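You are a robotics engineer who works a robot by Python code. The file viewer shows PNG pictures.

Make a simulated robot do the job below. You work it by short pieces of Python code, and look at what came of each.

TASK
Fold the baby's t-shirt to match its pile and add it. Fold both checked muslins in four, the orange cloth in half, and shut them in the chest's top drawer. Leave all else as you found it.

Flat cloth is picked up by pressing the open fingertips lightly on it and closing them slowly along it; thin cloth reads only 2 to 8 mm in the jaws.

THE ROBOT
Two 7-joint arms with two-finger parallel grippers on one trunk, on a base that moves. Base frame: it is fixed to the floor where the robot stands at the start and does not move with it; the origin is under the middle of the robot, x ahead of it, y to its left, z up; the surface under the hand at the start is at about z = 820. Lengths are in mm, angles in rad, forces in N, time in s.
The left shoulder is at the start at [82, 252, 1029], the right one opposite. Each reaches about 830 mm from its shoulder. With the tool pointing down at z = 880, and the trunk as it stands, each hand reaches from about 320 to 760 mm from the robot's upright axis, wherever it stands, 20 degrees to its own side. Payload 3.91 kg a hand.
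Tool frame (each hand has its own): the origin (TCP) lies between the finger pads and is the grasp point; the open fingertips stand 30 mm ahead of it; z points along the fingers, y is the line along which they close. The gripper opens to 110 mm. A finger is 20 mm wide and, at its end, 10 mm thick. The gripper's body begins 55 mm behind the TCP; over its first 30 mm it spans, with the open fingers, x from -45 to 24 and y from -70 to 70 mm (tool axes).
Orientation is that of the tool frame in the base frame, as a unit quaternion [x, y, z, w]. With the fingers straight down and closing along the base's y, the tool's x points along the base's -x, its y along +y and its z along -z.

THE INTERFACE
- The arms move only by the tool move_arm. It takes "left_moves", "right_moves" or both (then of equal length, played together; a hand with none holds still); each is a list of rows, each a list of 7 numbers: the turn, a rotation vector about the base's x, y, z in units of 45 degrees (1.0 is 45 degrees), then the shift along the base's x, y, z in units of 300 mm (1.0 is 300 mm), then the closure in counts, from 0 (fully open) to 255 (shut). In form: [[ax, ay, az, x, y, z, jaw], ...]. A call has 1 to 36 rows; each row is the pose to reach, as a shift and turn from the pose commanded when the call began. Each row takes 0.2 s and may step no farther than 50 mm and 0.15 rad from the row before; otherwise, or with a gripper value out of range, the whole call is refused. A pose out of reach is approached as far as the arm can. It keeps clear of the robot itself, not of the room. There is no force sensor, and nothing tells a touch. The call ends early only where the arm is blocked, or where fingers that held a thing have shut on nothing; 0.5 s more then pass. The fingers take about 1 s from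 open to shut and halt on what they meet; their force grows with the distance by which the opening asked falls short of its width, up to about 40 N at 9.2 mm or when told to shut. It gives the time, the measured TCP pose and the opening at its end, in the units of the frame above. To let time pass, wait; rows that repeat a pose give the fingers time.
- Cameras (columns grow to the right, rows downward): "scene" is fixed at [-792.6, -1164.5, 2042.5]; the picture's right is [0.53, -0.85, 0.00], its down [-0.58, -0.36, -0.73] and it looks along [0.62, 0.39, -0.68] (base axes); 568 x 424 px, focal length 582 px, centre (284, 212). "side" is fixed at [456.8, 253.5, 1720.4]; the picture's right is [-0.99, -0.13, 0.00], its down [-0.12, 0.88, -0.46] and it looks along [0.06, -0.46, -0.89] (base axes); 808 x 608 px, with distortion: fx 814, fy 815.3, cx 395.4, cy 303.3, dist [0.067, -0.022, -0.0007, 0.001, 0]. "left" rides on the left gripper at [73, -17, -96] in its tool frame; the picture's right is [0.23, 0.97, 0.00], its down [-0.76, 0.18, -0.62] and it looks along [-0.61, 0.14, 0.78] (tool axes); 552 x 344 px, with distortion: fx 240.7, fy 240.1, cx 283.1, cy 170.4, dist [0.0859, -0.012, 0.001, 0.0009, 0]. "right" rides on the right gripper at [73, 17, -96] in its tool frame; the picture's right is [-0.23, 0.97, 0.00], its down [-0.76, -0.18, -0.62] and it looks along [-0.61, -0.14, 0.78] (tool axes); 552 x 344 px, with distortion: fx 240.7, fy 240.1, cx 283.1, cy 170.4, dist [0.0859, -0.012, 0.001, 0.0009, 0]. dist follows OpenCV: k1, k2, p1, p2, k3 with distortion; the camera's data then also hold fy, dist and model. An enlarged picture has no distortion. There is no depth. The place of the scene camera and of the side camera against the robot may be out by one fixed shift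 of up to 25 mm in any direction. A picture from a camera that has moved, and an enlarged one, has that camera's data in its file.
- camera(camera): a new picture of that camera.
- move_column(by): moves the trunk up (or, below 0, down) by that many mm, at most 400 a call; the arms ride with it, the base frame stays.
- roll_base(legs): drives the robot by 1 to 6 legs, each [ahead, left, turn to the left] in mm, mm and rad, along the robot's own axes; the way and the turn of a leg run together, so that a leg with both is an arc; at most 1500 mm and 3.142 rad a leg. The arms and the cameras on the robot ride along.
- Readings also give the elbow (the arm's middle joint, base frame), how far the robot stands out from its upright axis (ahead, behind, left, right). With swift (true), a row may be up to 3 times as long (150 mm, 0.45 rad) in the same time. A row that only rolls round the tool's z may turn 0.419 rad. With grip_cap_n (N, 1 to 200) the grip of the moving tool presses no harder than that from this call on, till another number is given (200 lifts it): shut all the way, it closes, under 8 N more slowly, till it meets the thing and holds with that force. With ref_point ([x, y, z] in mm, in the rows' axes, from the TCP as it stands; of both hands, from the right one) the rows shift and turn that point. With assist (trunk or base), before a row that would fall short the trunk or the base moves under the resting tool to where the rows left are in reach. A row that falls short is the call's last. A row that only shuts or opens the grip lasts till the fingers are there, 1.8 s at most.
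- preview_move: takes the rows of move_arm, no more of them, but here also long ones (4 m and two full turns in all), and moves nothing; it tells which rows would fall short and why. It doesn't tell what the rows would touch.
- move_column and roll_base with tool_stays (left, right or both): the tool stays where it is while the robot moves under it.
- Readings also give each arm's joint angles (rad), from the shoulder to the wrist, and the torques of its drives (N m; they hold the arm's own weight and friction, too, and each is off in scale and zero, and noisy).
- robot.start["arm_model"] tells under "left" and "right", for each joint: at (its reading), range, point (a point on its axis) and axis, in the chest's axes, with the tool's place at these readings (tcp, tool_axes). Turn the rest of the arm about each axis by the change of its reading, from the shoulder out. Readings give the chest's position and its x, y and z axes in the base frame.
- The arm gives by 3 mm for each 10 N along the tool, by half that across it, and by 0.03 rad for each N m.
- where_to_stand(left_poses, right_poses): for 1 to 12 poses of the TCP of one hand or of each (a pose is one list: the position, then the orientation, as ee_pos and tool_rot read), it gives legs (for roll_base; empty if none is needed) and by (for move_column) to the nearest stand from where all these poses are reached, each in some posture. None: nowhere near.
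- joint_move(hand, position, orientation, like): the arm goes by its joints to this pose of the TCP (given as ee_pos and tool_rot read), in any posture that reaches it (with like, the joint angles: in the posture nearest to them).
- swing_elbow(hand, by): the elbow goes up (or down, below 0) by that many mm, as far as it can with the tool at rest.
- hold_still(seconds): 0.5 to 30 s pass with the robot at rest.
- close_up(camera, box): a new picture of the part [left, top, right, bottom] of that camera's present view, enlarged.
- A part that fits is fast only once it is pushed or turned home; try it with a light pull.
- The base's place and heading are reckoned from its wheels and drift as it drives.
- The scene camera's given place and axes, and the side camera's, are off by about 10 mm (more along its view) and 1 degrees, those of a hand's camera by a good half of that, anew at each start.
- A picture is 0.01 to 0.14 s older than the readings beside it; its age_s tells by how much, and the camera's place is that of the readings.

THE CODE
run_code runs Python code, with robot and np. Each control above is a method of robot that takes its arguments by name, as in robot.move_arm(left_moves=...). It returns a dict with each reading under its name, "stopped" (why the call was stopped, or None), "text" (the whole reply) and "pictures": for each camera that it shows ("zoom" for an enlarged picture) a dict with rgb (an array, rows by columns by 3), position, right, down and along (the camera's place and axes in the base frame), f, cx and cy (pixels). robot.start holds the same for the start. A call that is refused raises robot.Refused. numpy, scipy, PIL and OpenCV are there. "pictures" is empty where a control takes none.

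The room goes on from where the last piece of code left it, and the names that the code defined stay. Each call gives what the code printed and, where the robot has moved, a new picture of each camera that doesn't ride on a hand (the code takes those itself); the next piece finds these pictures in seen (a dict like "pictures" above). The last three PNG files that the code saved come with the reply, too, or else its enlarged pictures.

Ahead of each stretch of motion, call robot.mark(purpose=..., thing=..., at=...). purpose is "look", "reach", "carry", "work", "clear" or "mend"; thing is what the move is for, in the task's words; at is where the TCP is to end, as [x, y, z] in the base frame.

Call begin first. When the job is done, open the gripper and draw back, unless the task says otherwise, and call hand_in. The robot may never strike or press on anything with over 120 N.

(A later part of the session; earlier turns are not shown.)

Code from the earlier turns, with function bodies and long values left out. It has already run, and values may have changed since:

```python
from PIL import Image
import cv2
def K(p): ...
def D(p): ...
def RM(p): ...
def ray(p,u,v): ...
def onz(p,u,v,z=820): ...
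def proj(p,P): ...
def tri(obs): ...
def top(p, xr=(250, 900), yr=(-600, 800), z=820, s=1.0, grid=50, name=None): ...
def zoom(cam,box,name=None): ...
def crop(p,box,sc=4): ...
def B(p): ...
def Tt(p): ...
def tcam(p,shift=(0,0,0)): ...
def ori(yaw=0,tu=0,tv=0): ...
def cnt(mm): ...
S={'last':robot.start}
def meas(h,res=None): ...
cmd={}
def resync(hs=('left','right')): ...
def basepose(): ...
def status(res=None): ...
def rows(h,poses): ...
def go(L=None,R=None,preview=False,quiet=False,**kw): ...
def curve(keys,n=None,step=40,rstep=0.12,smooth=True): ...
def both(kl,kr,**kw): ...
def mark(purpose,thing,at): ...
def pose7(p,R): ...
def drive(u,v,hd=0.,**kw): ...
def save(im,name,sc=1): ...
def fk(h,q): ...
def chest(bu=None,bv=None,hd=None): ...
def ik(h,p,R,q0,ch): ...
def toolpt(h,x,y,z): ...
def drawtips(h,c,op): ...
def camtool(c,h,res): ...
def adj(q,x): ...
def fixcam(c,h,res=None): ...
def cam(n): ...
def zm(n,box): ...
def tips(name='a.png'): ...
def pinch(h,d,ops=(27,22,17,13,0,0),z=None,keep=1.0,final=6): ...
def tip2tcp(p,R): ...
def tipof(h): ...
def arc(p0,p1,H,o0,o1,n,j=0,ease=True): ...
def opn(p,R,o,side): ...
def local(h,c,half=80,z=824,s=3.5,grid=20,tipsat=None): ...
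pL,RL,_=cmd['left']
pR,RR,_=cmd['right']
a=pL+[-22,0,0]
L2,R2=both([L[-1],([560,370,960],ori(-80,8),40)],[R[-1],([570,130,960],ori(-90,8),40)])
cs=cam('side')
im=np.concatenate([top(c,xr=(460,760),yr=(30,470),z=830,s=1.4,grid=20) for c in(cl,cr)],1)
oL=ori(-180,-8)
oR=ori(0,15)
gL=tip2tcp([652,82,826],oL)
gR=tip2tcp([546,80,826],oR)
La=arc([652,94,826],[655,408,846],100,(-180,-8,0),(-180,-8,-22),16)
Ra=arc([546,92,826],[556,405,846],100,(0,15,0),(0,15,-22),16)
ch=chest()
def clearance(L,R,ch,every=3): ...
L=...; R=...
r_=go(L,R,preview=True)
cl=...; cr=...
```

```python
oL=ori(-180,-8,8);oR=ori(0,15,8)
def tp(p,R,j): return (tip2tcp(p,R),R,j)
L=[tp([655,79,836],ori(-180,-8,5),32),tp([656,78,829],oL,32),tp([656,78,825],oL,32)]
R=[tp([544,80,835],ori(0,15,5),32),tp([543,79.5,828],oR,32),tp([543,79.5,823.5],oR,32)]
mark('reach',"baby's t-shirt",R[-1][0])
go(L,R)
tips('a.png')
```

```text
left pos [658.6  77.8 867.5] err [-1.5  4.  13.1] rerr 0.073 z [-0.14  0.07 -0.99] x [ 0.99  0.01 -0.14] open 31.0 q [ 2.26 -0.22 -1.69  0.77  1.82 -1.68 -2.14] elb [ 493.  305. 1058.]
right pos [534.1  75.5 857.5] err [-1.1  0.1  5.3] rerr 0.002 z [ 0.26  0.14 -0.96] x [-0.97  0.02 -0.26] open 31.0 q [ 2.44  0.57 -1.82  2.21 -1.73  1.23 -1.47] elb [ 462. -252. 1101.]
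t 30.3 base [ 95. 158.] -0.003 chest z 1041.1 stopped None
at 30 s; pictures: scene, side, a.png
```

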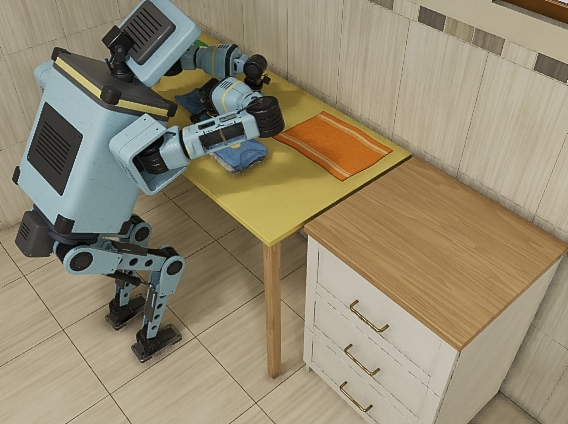

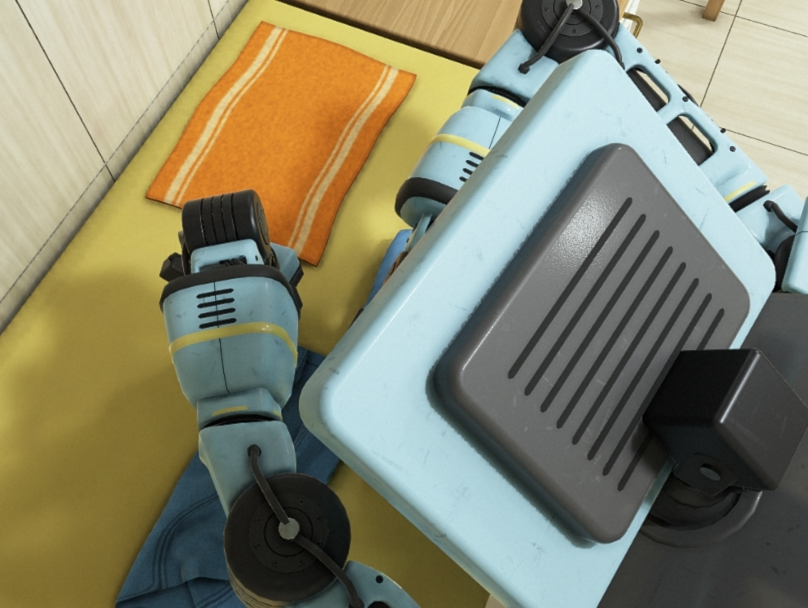

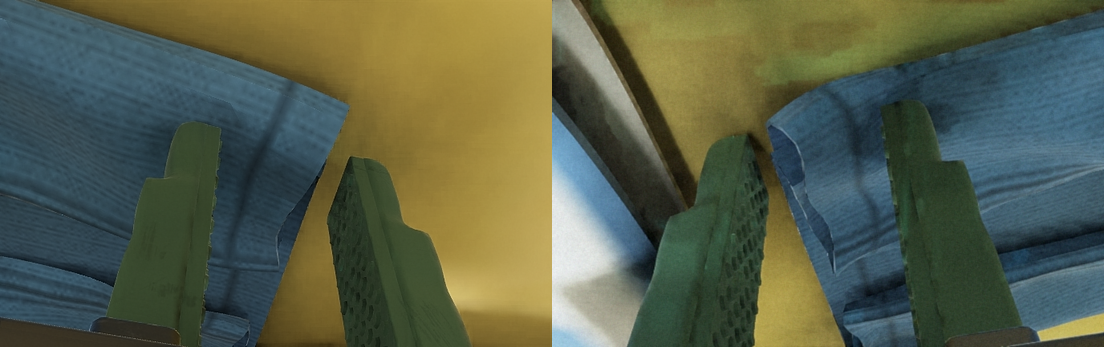

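```python
print(S['last']['text'])
print({k:v for k,v in S['last'].items() if k not in('text','pictures')}.keys())
```

```text
t: 30.3
left_ee_pos: [653.8, -111.3, 867.5]
left_tool_rot: [0.987, -0.14, -0.066, -0.043]
left_opening: 31.0
left_joint angles: [2.265, -0.223, -1.686, 0.773, 1.82, -1.679, -2.145]
left_joint torques: [19.04, -0.45, 4.14, -1.07, -0.17, -0.33, 0.22]
left_elbow: [559.1, 153.9, 1058.1]
left hand out of reach, approached as far as the arm can: row 2 (row 2: the arm would meet the robot's body; short by 10.0 mm and 0.07 rad)
right_ee_pos: [533.7, -78.4, 857.5]
right_tool_rot: [0.141, 0.979, 0.05, 0.14]
right_opening: 31.0
right_joint angles: [2.436, 0.574, -1.824, 2.211, -1.731, 1.23, -1.47]
right_joint torques: [14.41, -0.73, 9.42, 0.68, -0.01, 0.24, 0.1]
right_elbow: [372.2, -372.1, 1100.9]
left joints allow a turn about the tool's z of: [0.873, 0.0]
right joints allow a turn about the tool's z of: [4.538, -1.571]
trunk travel left (down, up): [-290.0, 224.0]
robot x, y, heading: [135.8, 124.4, -0.289]
stands out: [680.0, 320.0, 320.0, 480.0]
chest position: [196.8, 105.6, 1041.1]
chest axes: [[0.7942, -0.2343, -0.5607], [0.2829, 0.9591, -0.0001], [0.5378, -0.1586, 0.828]]
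dict_keys(['stopped', 't', 'left_ee_pos', 'left_tool_rot', 'left_opening', 'left_joint angles', 'left_joint torques', 'left_elbow', 'left hand out of reach, approached as far as the arm can', 'right_ee_pos', 'right_tool_rot', 'right_opening', 'right_joint angles', 'right_joint torques', 'right_elbow', "left joints allow a turn about the tool's z of", "right joints allow a turn about the tool's z of", 'trunk travel left (down, up)', 'robot x, y, heading', 'stands out', 'chest position', 'chest axes'])
at 30 s; pictures: none, as the robot has not moved
```

```python
import re
def go(L=None,R=None,preview=False,quiet=False,**kw):
    n=max(len(L or []),len(R or []))
    if L: L=list(L)+[L[-1]]*(n-len(L))
    if R: R=list(R)+[R[-1]]*(n-len(R))
    if preview:
        a={}
        idx=np.unique(np.linspace(0,n-1,min(n,36)).round().astype(int))
        if L:a['left_moves']=rows('left',[L[i] for i in idx])
        if R:a['right_moves']=rows('right',[R[i] for i in idx])
        res=robot.preview_move(**a); print(res['text']); return 'every row is in reach' in res['text']
    for i in range(0,n,36):
        a={}
        if L:a['left_moves']=rows('left',L[i:i+36])
        if R:a['right_moves']=rows('right',R[i:i+36])
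        res=robot.move_arm(**a,**kw); S['last']=res
        short={k:v for k,v in res.items() if 'out of reach' in k}
        last=-1
        if short: last=min(int(re.search(r'row (\d+)',str(v)).group(1)) for v in short.values())-1
        for h,X in(('left',L),('right',R)):
            if X:
                p,Rr,j=X[i:i+36][last]; cmd[h]=(np.array(p,float),Rr,j)
        extra=[k for k in res if k not in KEYS]
        for k in extra: print('NOTE',k,res[k])
        if short:
            resync([h for h in('left','right') if any(k.startswith(h) for k in short)]); status(); return False
        if res['stopped']:
            print('STOPPED',res['stopped']); status(); resync([h for h,X in(('left',L),('right',R)) if X]); return False
    if not quiet: status()
    return True
KEYS=set(S['last'].keys())-{'left hand out of reach, approached as far as the arm can'}|{'pictures','text'}
def pgo(L=None,R=None,**kw):
    return go(L,R,preview=True) and go(L,R,**kw)
resync()
mark('mend',"baby's t-shirt",tip2tcp([656,78,825],oL))
drive(95,112,0,tool_stays='both')
L=[tp([656,78,830],oL,32),tp([656,78,825],oL,32)]
R=[tp([543,79.5,826],oR,32),tp([543,79.5,824.5],oR,32)]
pgo(L,R)
tips('a.png')
```

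```text
left pos [658.3  78.8 867.2] err [0. 0. 0.] rerr 0.000 z [-0.14  0.07 -0.99] x [ 0.99  0.   -0.14] open 31.0 q [ 2.27 -0.06 -1.67  0.99  1.8  -1.67 -2.1 ] elb [ 504.  316. 1061.]
right pos [535.   76.4 856.5] err [0. 0. 0.] rerr 0.000 z [ 0.26  0.14 -0.96] x [-0.97  0.02 -0.26] open 31.0 q [ 2.43  0.43 -1.81  2.13 -1.72  1.24 -1.4 ] elb [ 482. -251. 1105.]
t 32.1 base [ 93. 112.] 0.002 chest z 1041.3 stopped None
every row is in reach
left pos [659.5  73.1 858.6] err [-0.7 -0.8  4.2] rerr 0.008 z [-0.14  0.13 -0.98] x [ 0.99  0.01 -0.14] open 31.0 q [ 2.26 -0.12 -1.7   0.91  1.78 -1.7  -2.12] elb [ 500.  294. 1056.]
right pos [534.8  75.3 855.6] err [-0.5 -0.1  2.4] rerr 0.004 z [ 0.26  0.14 -0.96] x [-0.97  0.02 -0.26] open 31.0 q [ 2.42  0.43 -1.81  2.13 -1.73  1.23 -1.4 ] elb [ 482. -252. 1104.]
t 32.9 base [ 93. 112.] 0.002 chest z 1041.4 stopped None
at 33 s; pictures: scene, side, a.png
```

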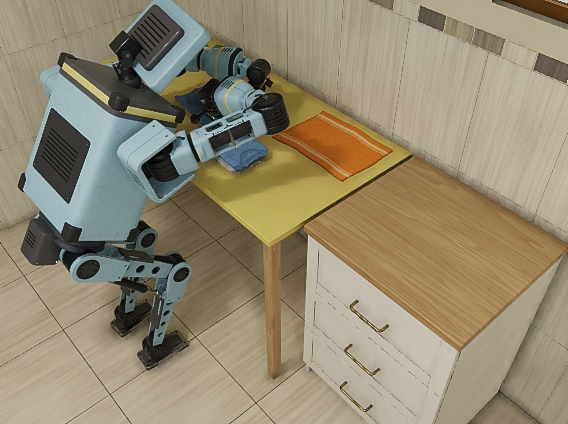

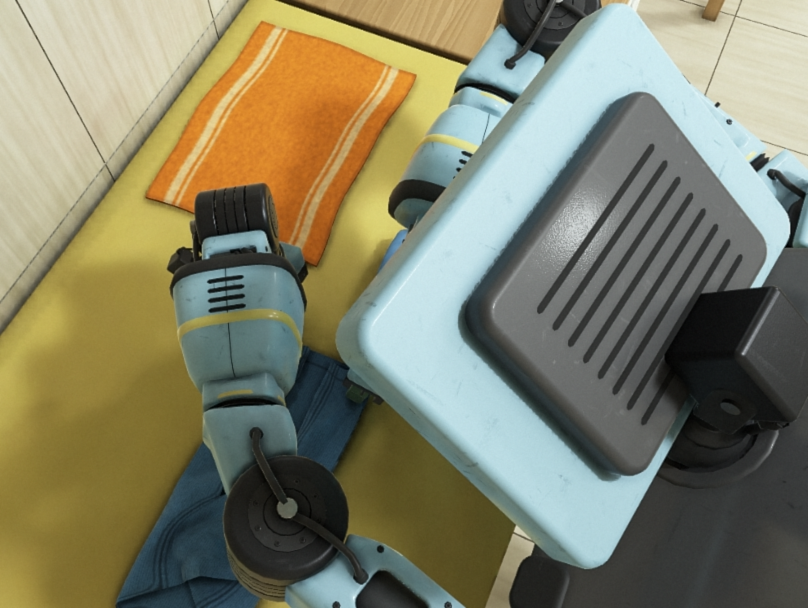

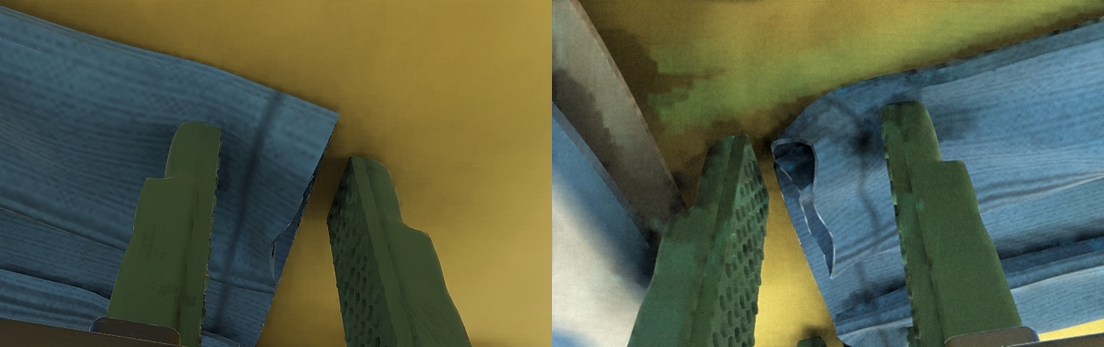

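```python
mark('reach',"baby's t-shirt",cmd['right'][0]+[0,11,0])
go(pinch('left',[0,1],ops=(27,22,17,13,0,0),final=9),pinch('right',[0,1],ops=(27,22,17,13,0,0),final=9))
tips('b.png')
if min(S['last']['left_opening'],S['last']['right_opening'])>3.5:
    kl=[cmd['left'],tp([656,98,862],ori(-180,-8,6),0),tp([656,125,905],ori(-180,-8,3),0),tp([656,160,930],ori(-180,-8,0),0)]
    kr=[cmd['right'],tp([543,99,860],ori(0,15,6),0),tp([544,126,903],ori(0,15,3),0),tp([545,161,928],ori(0,15,0),0)]
    L,R=both(kl,kr,step=25)
    mark('work',"baby's t-shirt",R[-1][0])
    pgo(L,R)
    cl=cam('left');cr=cam('right');save(np.concatenate([cl['rgb'],cr['rgb']],1),'a.png')
```

```text
left pos [659.6  84.7 857.5] err [-0.5 -0.7  3.1] rerr 0.004 z [-0.14  0.14 -0.98] x [ 0.99  0.01 -0.14] open 4.8 q [ 2.26 -0.08 -1.7   0.96  1.77 -1.7  -2.11] elb [ 504.  308. 1057.]
right pos [534.8  86.6 854.4] err [-0.5 -0.3  1.2] rerr 0.005 z [ 0.26  0.13 -0.96] x [-0.97  0.02 -0.26] open 2.8 q [ 2.42  0.39 -1.8   2.1  -1.72  1.24 -1.39] elb [ 487. -240. 1103.]
t 34.2 base [ 93. 112.] 0.002 chest z 1041.3 stopped None
at 34 s; pictures: scene, side, b.png
```

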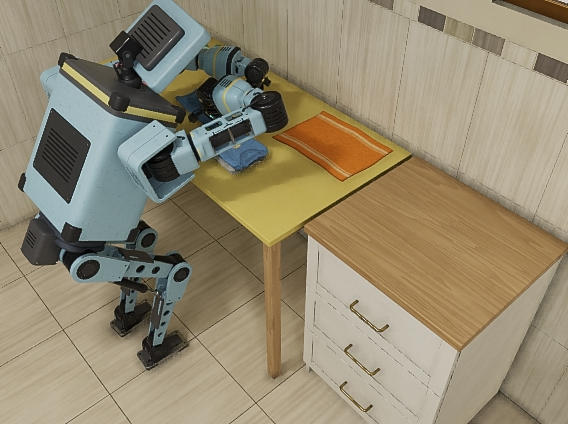

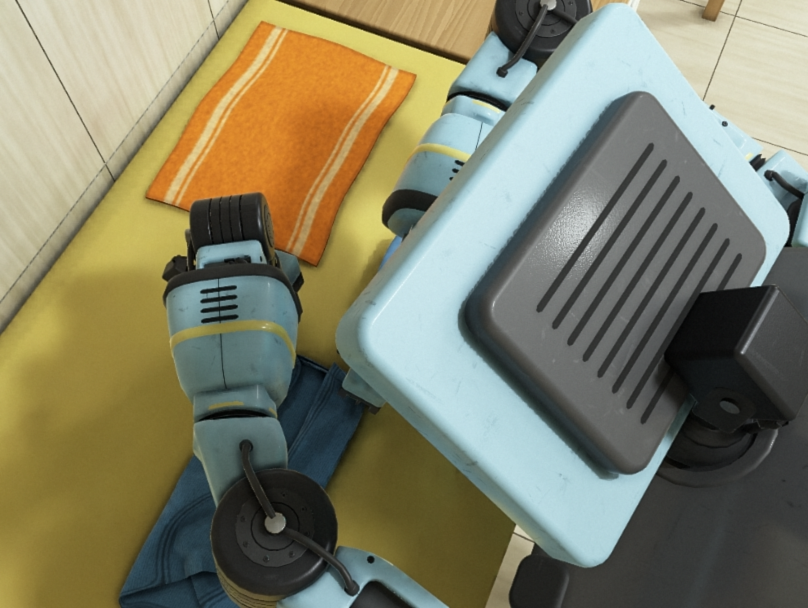

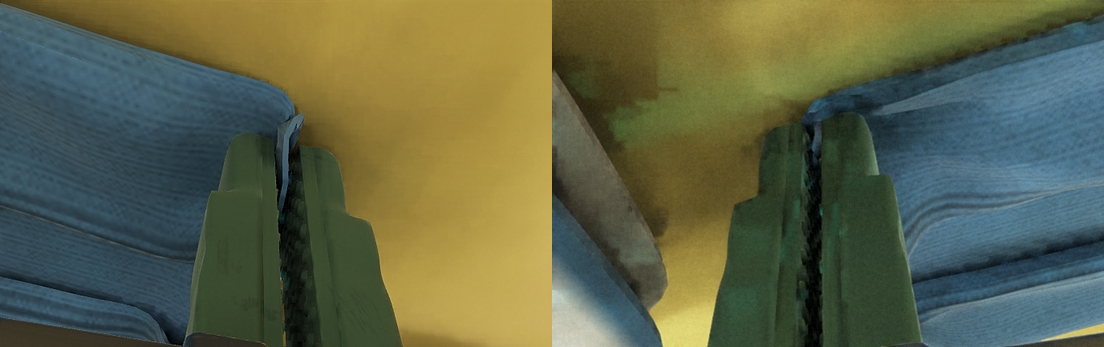

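```python
kl=[cmd['left'],tp([656,98,862],ori(-180,-8,6),0),tp([656,125,905],ori(-180,-8,3),0),tp([656,160,930],ori(-180,-8,0),0)]
kr=[cmd['right'],tp([543,99,860],ori(0,15,6),0),tp([544,126,903],ori(0,15,3),0),tp([545,161,928],ori(0,15,0),0)]
L,R=both(kl,kr,step=25)
mark('work',"baby's t-shirt",R[-1][0])
pgo(L,R)
cl=cam('left');cr=cam('right');save(np.concatenate([cl['rgb'],cr['rgb']],1),'a.png');tips('b.png')
```

```text
every row is in reach
left pos [660.2 159.3 959.7] err [ 0.  -0.7 -0. ] rerr 0.003 z [-0.14  0.   -0.99] x [ 0.99 -0.   -0.14] open 3.0 q [ 2.39  0.2  -1.56  1.19  1.87 -1.77 -2.12] elb [ 499.  400. 1103.]
right pos [537.  160.5 957.6] err [-0.2 -0.5  0.6] rerr 0.004 z [ 0.26  0.   -0.97] x [-0.97 -0.   -0.26] open 2.8 q [ 2.6   0.11 -1.66  1.79 -1.42  1.47 -1.48] elb [ 481. -147. 1166.]
t 36.0 base [ 93. 112.] 0.002 chest z 1040.8 stopped None
at 36 s; pictures: scene, side, a.png, b.png
```

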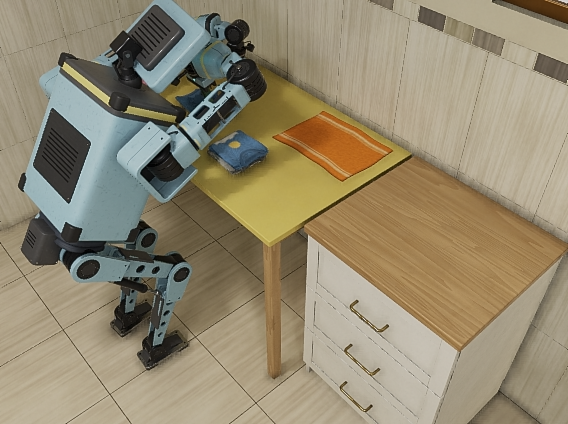

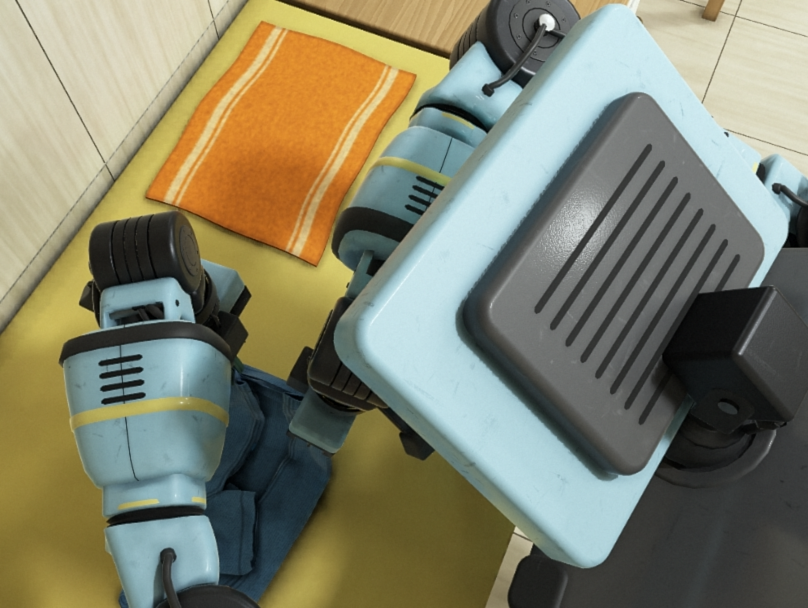

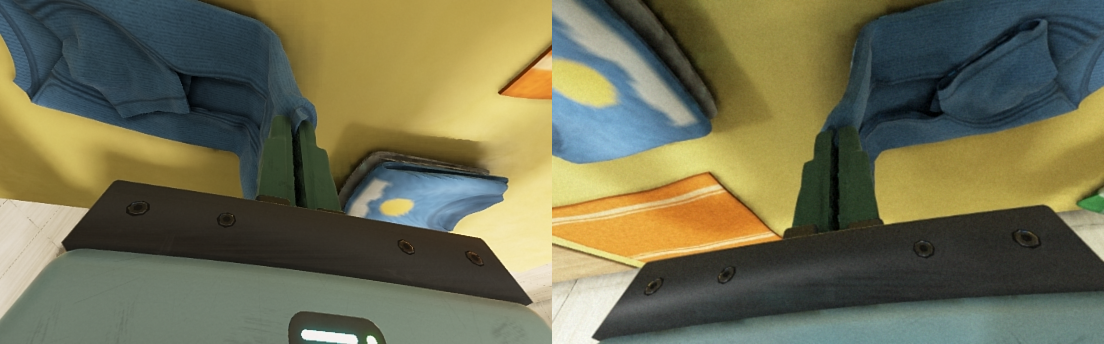

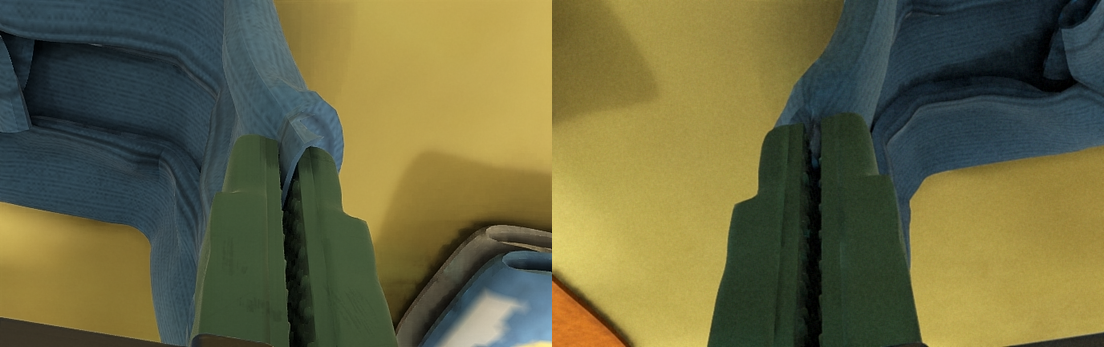

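```python
mark('work',"baby's t-shirt",tip2tcp([553,388,852],ori(0,15,-15)))
drive(93,300,0)
cl=cam('left');cr=cam('right');save(np.concatenate([cl['rgb'],cr['rgb']],1),'b.png')
kl=[cmd['left'],tp([661,374,895],ori(-180,-8,-7),0),tp([664,388,854],ori(-180,-8,-15),0)]
kr=[cmd['right'],tp([550,374,893],ori(0,15,-7),0),tp([553,388,852],ori(0,15,-15),0)]
L,R=both(kl,kr,step=22)
pgo(L,R)
cl=cam('left');cr=cam('right');save(np.concatenate([cl['rgb'],cr['rgb']],1),'a.png',1.4)
```

```text
left pos [660.  348.  959.6] err [0. 0. 0.] rerr 0.000 z [-0.14  0.   -0.99] x [ 0.99  0.   -0.14] open 3.0 q [ 2.39  0.2  -1.56  1.19  1.87 -1.77 -2.12] elb [ 498.  589. 1103.]
right pos [536.9 348.9 957.3] err [0. 0. 0.] rerr 0.000 z [ 0.26  0.   -0.97] x [-0.97 -0.   -0.26] open 2.8 q [ 2.6   0.11 -1.66  1.79 -1.42  1.47 -1.47] elb [ 481.   41. 1166.]
t 38.8 base [ 92. 300.] 0.001 chest z 1040.7 stopped None
every row is in reach
left pos [667.8 395.8 882.7] err [-0.3  0.   0. ] rerr 0.007 z [-0.14 -0.26 -0.96] x [ 0.99 -0.02 -0.14] open 3.0 q [ 2.2   0.46 -1.51  1.38  1.85 -1.52 -2.22] elb [ 486.  673. 1040.]
right pos [544.8 395.4 879.6] err [-0.5 -0.3 -0.4] rerr 0.007 z [ 0.26 -0.25 -0.93] x [-0.96 -0.04 -0.26] open 2.8 q [ 2.35 -0.17 -1.67  1.5  -1.62  1.74 -1.49] elb [ 494.  136. 1086.]
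t 40.8 base [ 92. 301.] 0.001 chest z 1040.3 stopped None
at 41 s; pictures: scene, side, b.png, a.png
```

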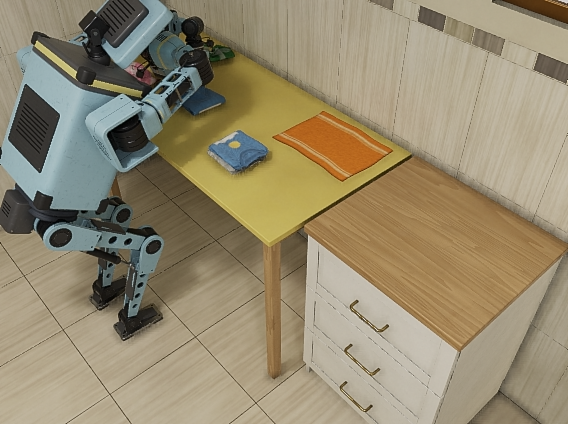

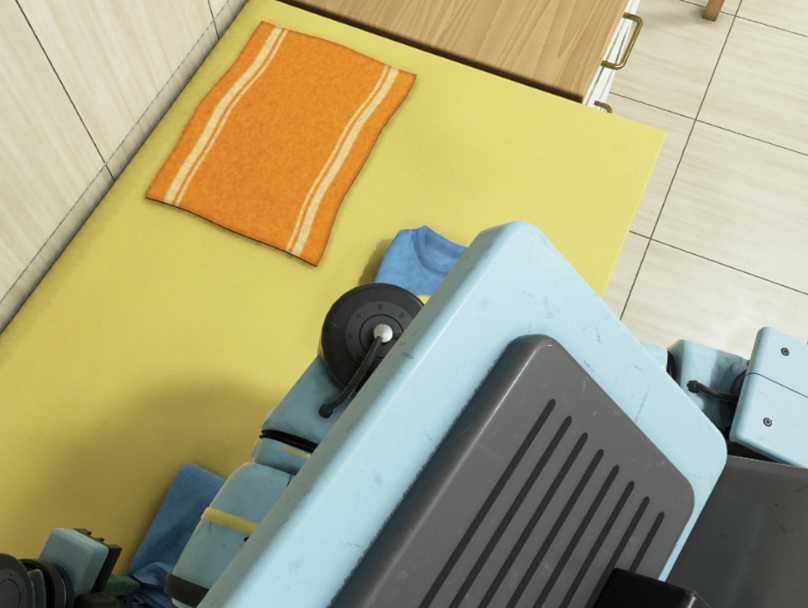

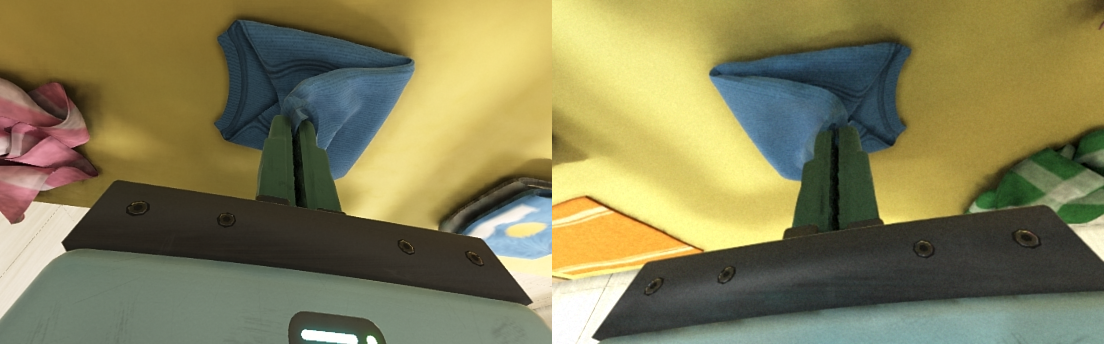

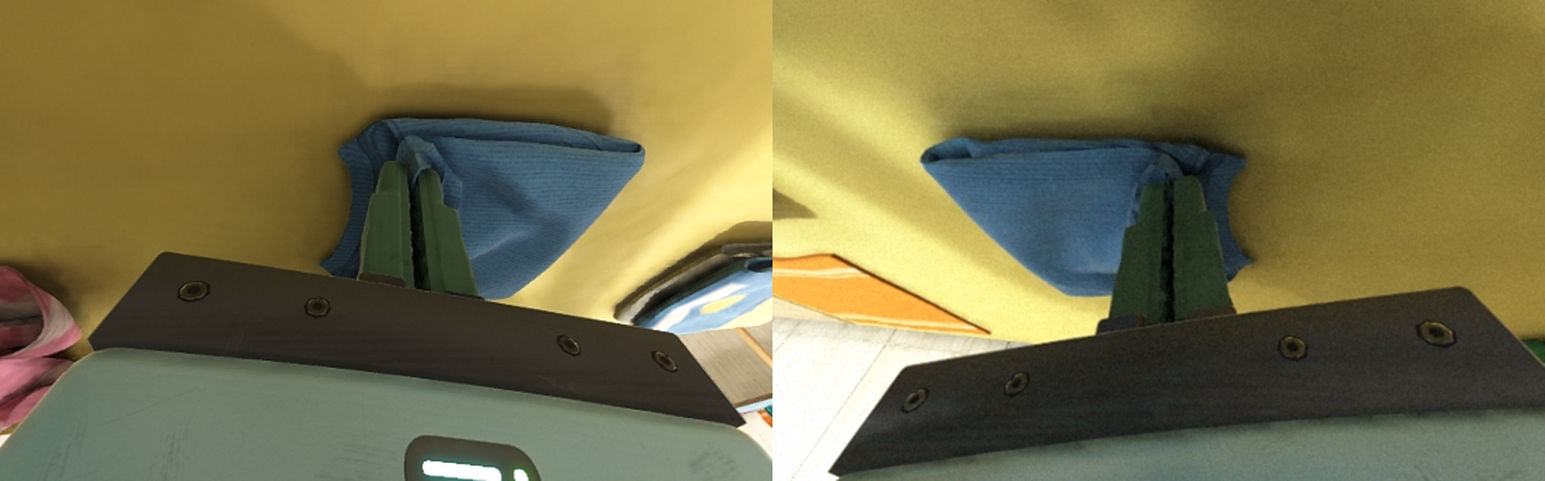

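```python
def PT(c,pts,z,sc=1.,off=(0,0)): return [onz(c,(u-off[0])/sc,(v-off[1])/sc,z)[:2].round().tolist() for u,v in pts]
print('L neck',PT(cl,[(338,151),(321,264)],826,1.4),'fold',PT(cl,[(645,152),(520,288)],830,1.4))
print('R neck',PT(cr,[(1246,158),(1253,262)],826,1.4,(773,0)),'fold',PT(cr,[(921,158),(1065,292)],830,1.4,(773,0)))
a=zm('left',[200,40,480,220]);b=zm('right',[90,50,370,230]);save(np.concatenate([a['rgb'],b['rgb']],1),'a.png',1.4)
```

```text
L neck [[661.0, 413.0], [573.0, 414.0]] fold [[677.0, 234.0], [533.0, 233.0]]
R neck [[555.0, 415.0], [647.0, 413.0]] fold [[537.0, 241.0], [708.0, 233.0]]
at 41 s; pictures: a.png
```

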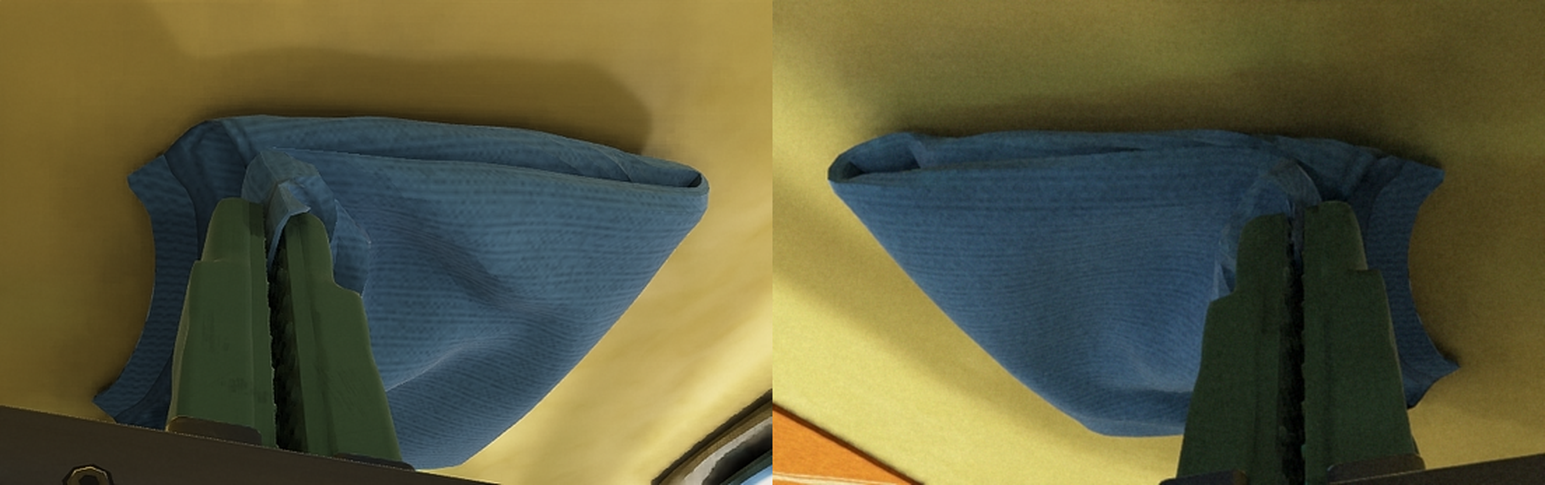

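```python
pL,RL,_=cmd['left'];pR,RR,_=cmd['right']
def sidev(R,d): return 1 if R.apply([0,1,0])@np.array(d,float)>0 else -1
aL=pL+[0,6,-4];aR=pR+[0,6,-4]; sL=sidev(RL,[0,1,0]); sR=sidev(RR,[0,1,0])
oL=ori(-180,-8,8);oR=ori(0,15,8)
L=[(aL,RL,0),(opn(aL,RL,18,sL),RL,18),(opn(aL,RL,22,sL)+[0,7,3],RL,22)]
R=[(aR,RR,0),(opn(aR,RR,18,sR),RR,18),(opn(aR,RR,22,sR)+[0,7,3],RR,22)]
L2,R2=both([L[-1],tp([664,398,878],ori(-180,-8,-10),26),tp([661,330,900],ori(-180,-8,0),40),tp([658,256,880],ori(-180,-8,5),44)],
           [R[-1],tp([553,398,876],ori(0,15,-10),26),tp([553,330,898],ori(0,15,0),40),tp([553,258,878],ori(0,15,5),44)],step=30)
mark('clear',"baby's t-shirt",R2[-1][0])
pgo(L+L2,R+R2)
cl=cam('left');cr=cam('right');save(np.concatenate([cl['rgb'],cr['rgb']],1),'b.png',1.4)
save(np.concatenate([local('left',cl,z=834),local('right',cr,z=834)],1),'a.png')
```

```text
every row is in reach
left pos [661.2 252.9 909.5] err [-1.  -0.5 -0.1] rerr 0.005 z [-0.14  0.09 -0.99] x [ 0.99  0.   -0.14] open 43.8 q [ 2.32 -0.14 -1.62  0.86  1.8  -1.77 -2.14] elb [ 497.  477. 1079.]
right pos [544.9 255.2 906.2] err [-0.3 -0.2 -0.7] rerr 0.004 z [ 0.26  0.09 -0.96] x [-0.97  0.02 -0.26] open 43.5 q [ 2.29  0.45 -1.52  2.08 -1.69  1.54 -1.5 ] elb [ 486.  -70. 1072.]
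t 43.2 base [ 92. 300.] 0.001 chest z 1042.5 stopped None
at 43 s; pictures: scene, side, b.png, a.png
```

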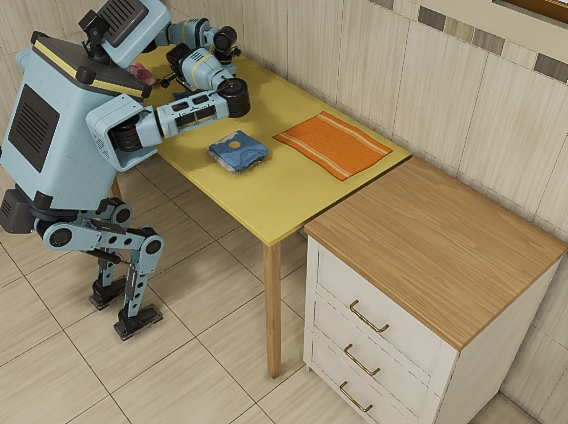

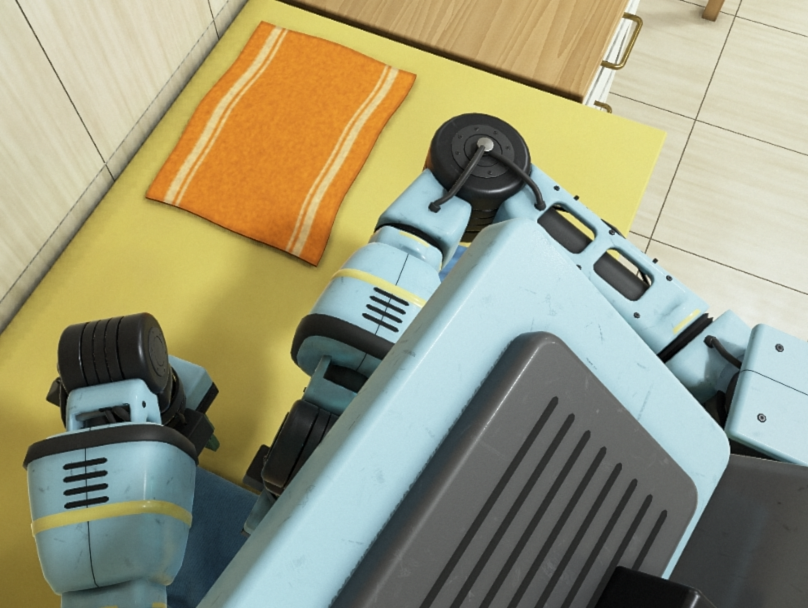

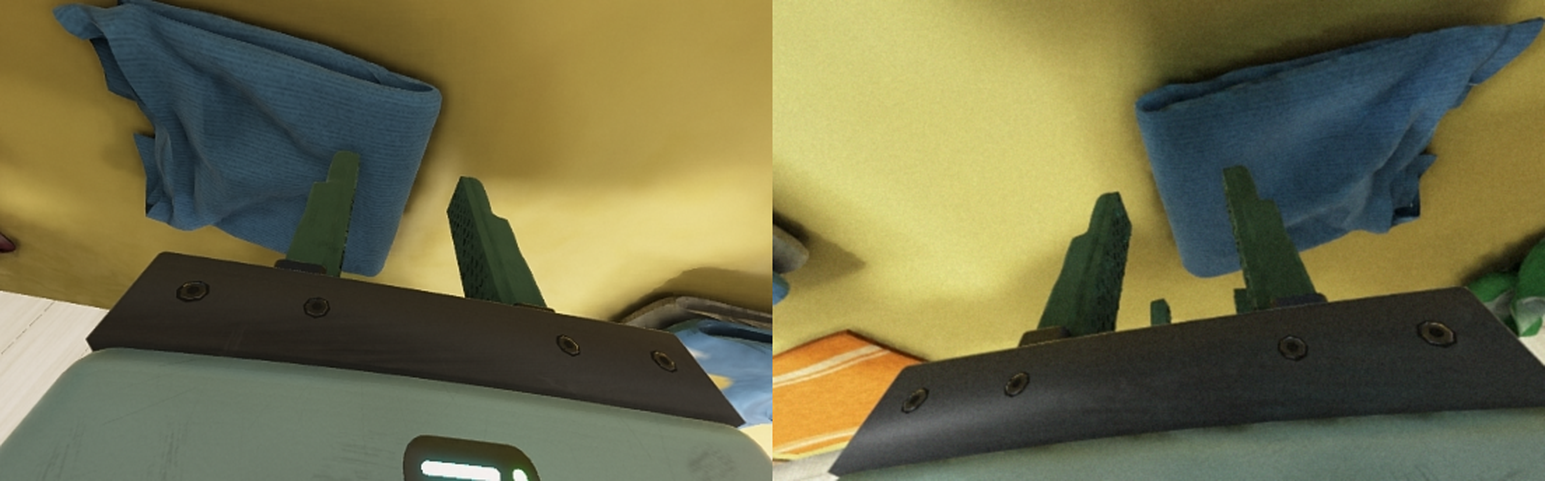

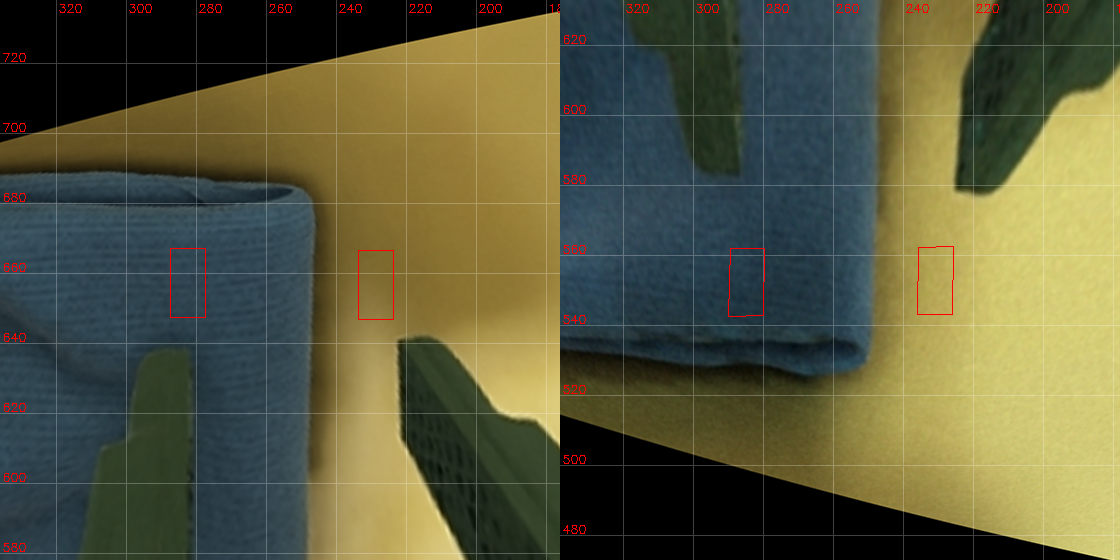

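```python
def top(p,xr=(250,900),yr=(-600,800),z=820,s=1.0,grid=50,name=None):
    H=int((xr[1]-xr[0])*s);W=int((yr[1]-yr[0])*s)
    yy,xx=np.meshgrid(yr[1]-np.arange(W)/s,xr[1]-np.arange(H)/s)
    P=np.stack([xx.ravel(),yy.ravel(),np.full(xx.size,z)],1)
    uv=proj(p,P).astype(np.float32)
    im=cv2.remap(np.ascontiguousarray(p['rgb']),uv[:,0].reshape(H,W),uv[:,1].reshape(H,W),cv2.INTER_CUBIC)
    if grid:
        ov=im.copy(); xs=range(int(np.ceil(xr[0]/grid))*grid,int(xr[1]),grid); ys=range(int(np.ceil(yr[0]/grid))*grid,int(yr[1]),grid)
        for x in xs: r=int((xr[1]-x)*s);cv2.line(ov,(0,r),(W,r),(255,255,255),1)
        for y in ys: c=int((yr[1]-y)*s);cv2.line(ov,(c,0),(c,H),(255,255,255),1)
        im=cv2.addWeighted(im,0.75,ov,0.25,0)
        for x in xs: r=int((xr[1]-x)*s);cv2.putText(im,str(x),(2,r+4),0,0.4,(255,0,0),1)
        for y in ys: c=int((yr[1]-y)*s);cv2.putText(im,str(y),(c-4*len(str(y)),12),0,0.4,(255,0,0),1)
    if name: Image.fromarray(im).save(name)
    return im
a=zm('left',[20,0,340,200]);b=zm('right',[240,0,552,200])
save(np.concatenate([top(c,xr=(480,740),yr=(220,470),z=838,s=2.4,grid=20) for c in(a,b)],1),'a.png')
save(np.concatenate([a['rgb'][:340],b['rgb'][:340]],1),'b.png',1.4)
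```

```text
at 43 s; pictures: a.png, b.png
```

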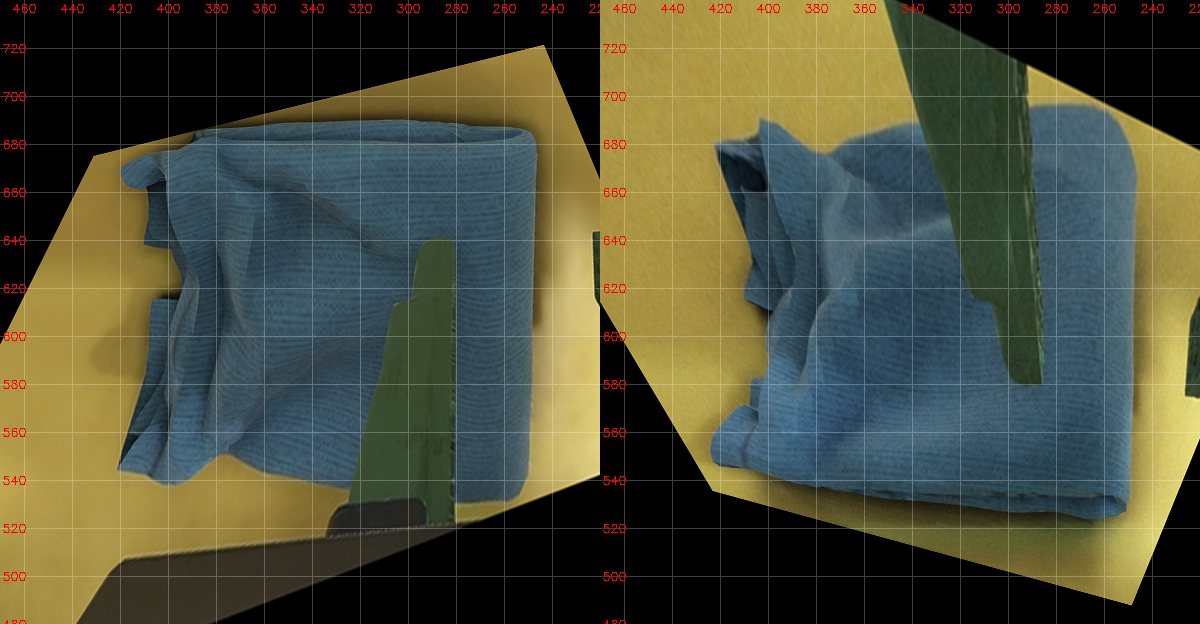

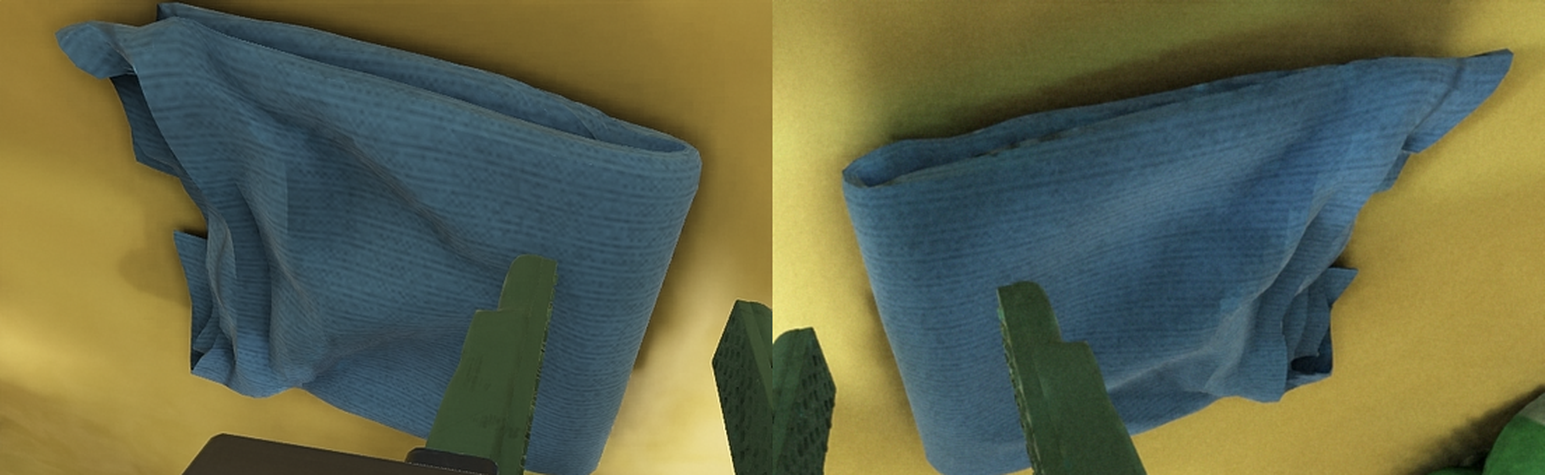

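```python
oL=ori(-180,-8,10);oR=ori(0,15,10)
L,R=both([cmd['left'],tp([661,262,850],oL,38),tp([661,262,837],oL,38)],[cmd['right'],tp([552,264,848],oR,38),tp([552,264,835],oR,38)],step=20)
L+=[tp([661,262,831],oL,38),tp([661,262,827],oL,38)];R+=[tp([552,264,829],oR,38),tp([552,264,825],oR,38)]
mark('reach',"baby's t-shirt",R[-1][0])
pgo(L,R)
tips('a.png')
```

```text
every row is in reach
left pos [664.8 256.5 860.1] err [-0.3 -0.3  3.8] rerr 0.005 z [-0.14  0.17 -0.98] x [ 0.99  0.02 -0.13] open 38.5 q [ 2.24 -0.19 -1.68  0.8   1.72 -1.76 -2.16] elb [ 496.  462. 1052.]
right pos [544.  258.5 857.1] err [-0.2 -0.3  3.6] rerr 0.008 z [ 0.26  0.17 -0.95] x [-0.96  0.03 -0.26] open 38.5 q [ 2.17  0.49 -1.56  2.12 -1.84  1.42 -1.49] elb [ 484.  -83. 1034.]
t 44.3 base [ 92. 300.] 0.001 chest z 1042.8 stopped None
at 44 s; pictures: scene, side, a.png
```

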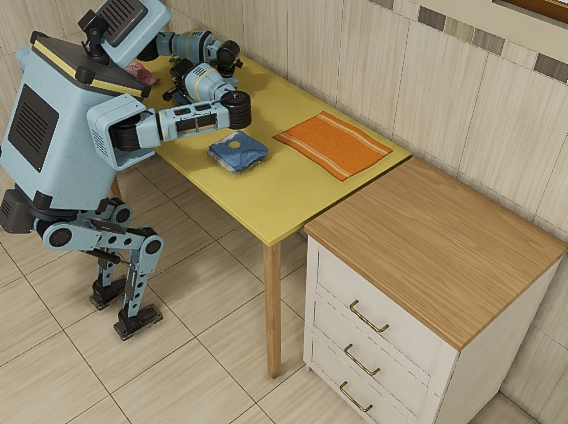

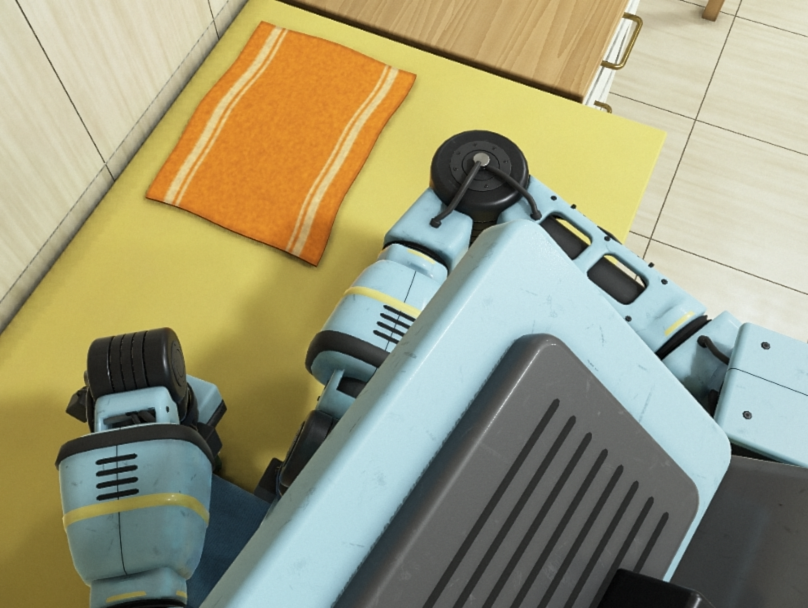

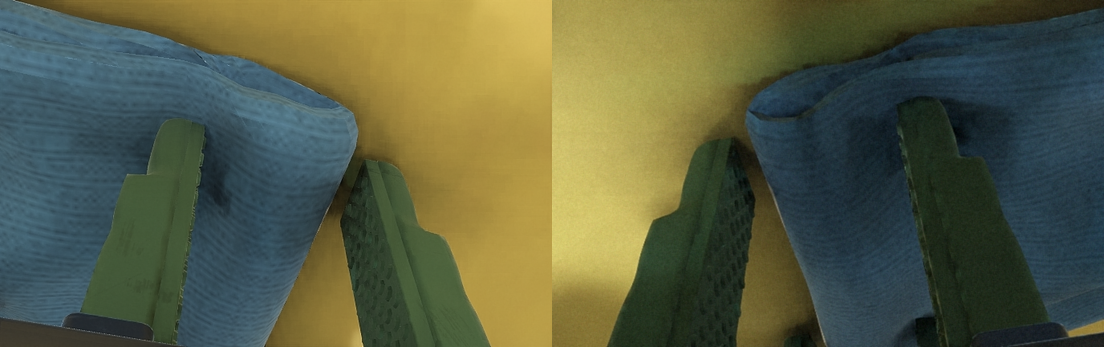

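```python
mark('reach',"baby's t-shirt",cmd['right'][0]+[0,10,0])
go(pinch('left',[0,1],ops=(33,28,23,18,13,0,0),final=12,keep=.8),pinch('right',[0,1],ops=(33,28,23,18,13,0,0),final=12,keep=.8))
tips('a.png')
kl=[cmd['left'],tp([661,278,880],ori(-180,-8,6),0),tp([661,290,960],ori(-180,-8,0),0),tp([661,295,1030],ori(-180,-8,0),0)]
kr=[cmd['right'],tp([552,280,878],ori(0,15,6),0),tp([552,292,958],ori(0,15,0),0),tp([552,297,1028],ori(0,15,0),0)]
L,R=both(kl,kr,step=25)
go(L,R,preview=True)
```

```text
left pos [663.8 266.5 861.9] err [-1.4 -0.8  5.6] rerr 0.008 z [-0.14  0.18 -0.97] x [ 0.99  0.01 -0.14] open 8.0 q [ 2.24 -0.15 -1.67  0.85  1.72 -1.76 -2.15] elb [ 498.  473. 1053.]
right pos [544.  268.8 858. ] err [-0.2 -0.4  4.5] rerr 0.010 z [ 0.26  0.18 -0.95] x [-0.96  0.03 -0.26] open 8.8 q [ 2.17  0.46 -1.56  2.1  -1.84  1.42 -1.47] elb [ 488.  -73. 1034.]
t 50.7 base [ 92. 300.] 0.001 chest z 1042.7 stopped None
every row is in reach
at 51 s; pictures: scene, side, a.png
```

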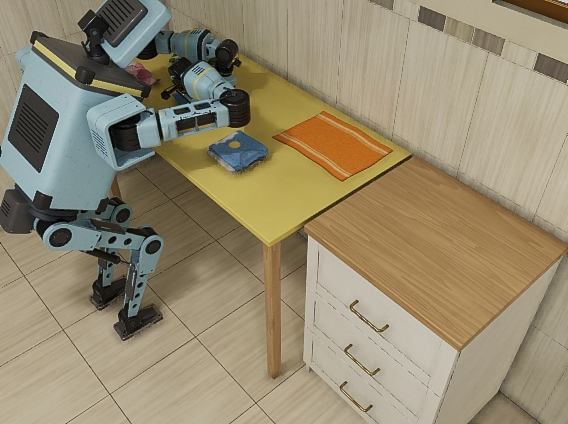

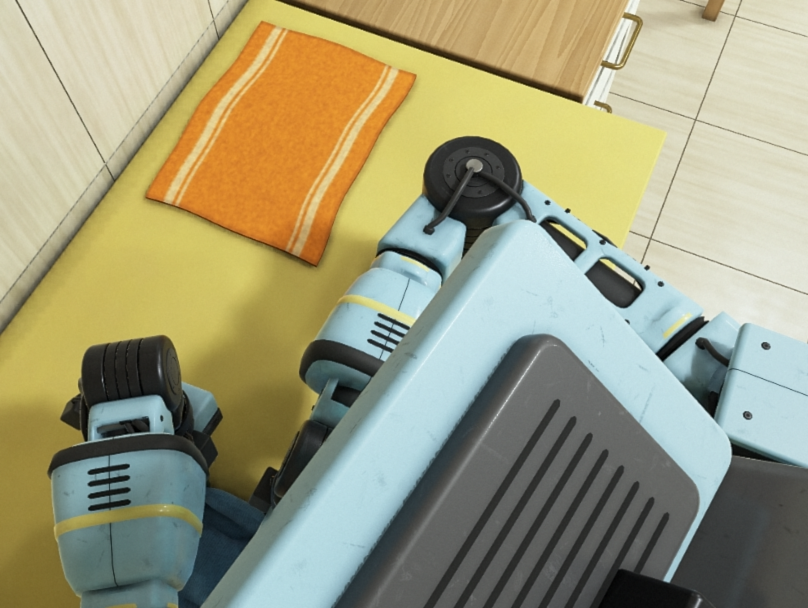

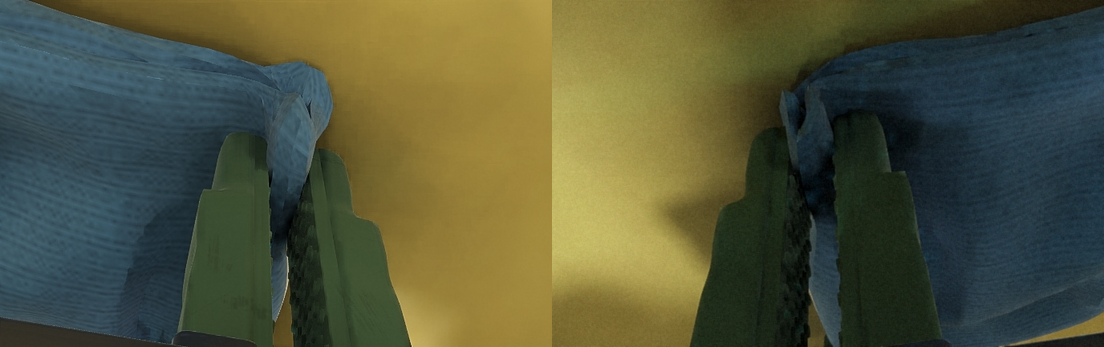

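```python
kl=[cmd['left'],tp([661,274,880],ori(-180,-8,6),0),tp([661,265,965],ori(-180,-8,0),0),tp([661,240,1035],ori(-180,-8,-4),0)]
kr=[cmd['right'],tp([552,276,878],ori(0,15,6),0),tp([552,267,963],ori(0,15,0),0),tp([552,242,1033],ori(0,15,-4),0)]
L,R=both(kl,kr,step=25)
mark('carry',"baby's t-shirt",[456,20,900])
pgo(L,R)
cl=cam('left');cr=cam('right');save(np.concatenate([cl['rgb'],cr['rgb']],1),'b.png',1.4)
save(zm('scene',[130,40,290,160]),'a.png',1.5)
```

```text
left hand would fall short: row 8, 9 (row 8: the arm would meet the robot's body; short by 7.0 mm and 0.0 rad; the last pose is in reach with the trunk moved by 100.0 mm; with assist the robot looks for a place from which the rows are in reach)
at 51 s; pictures: scene, side, b.png, a.png
```

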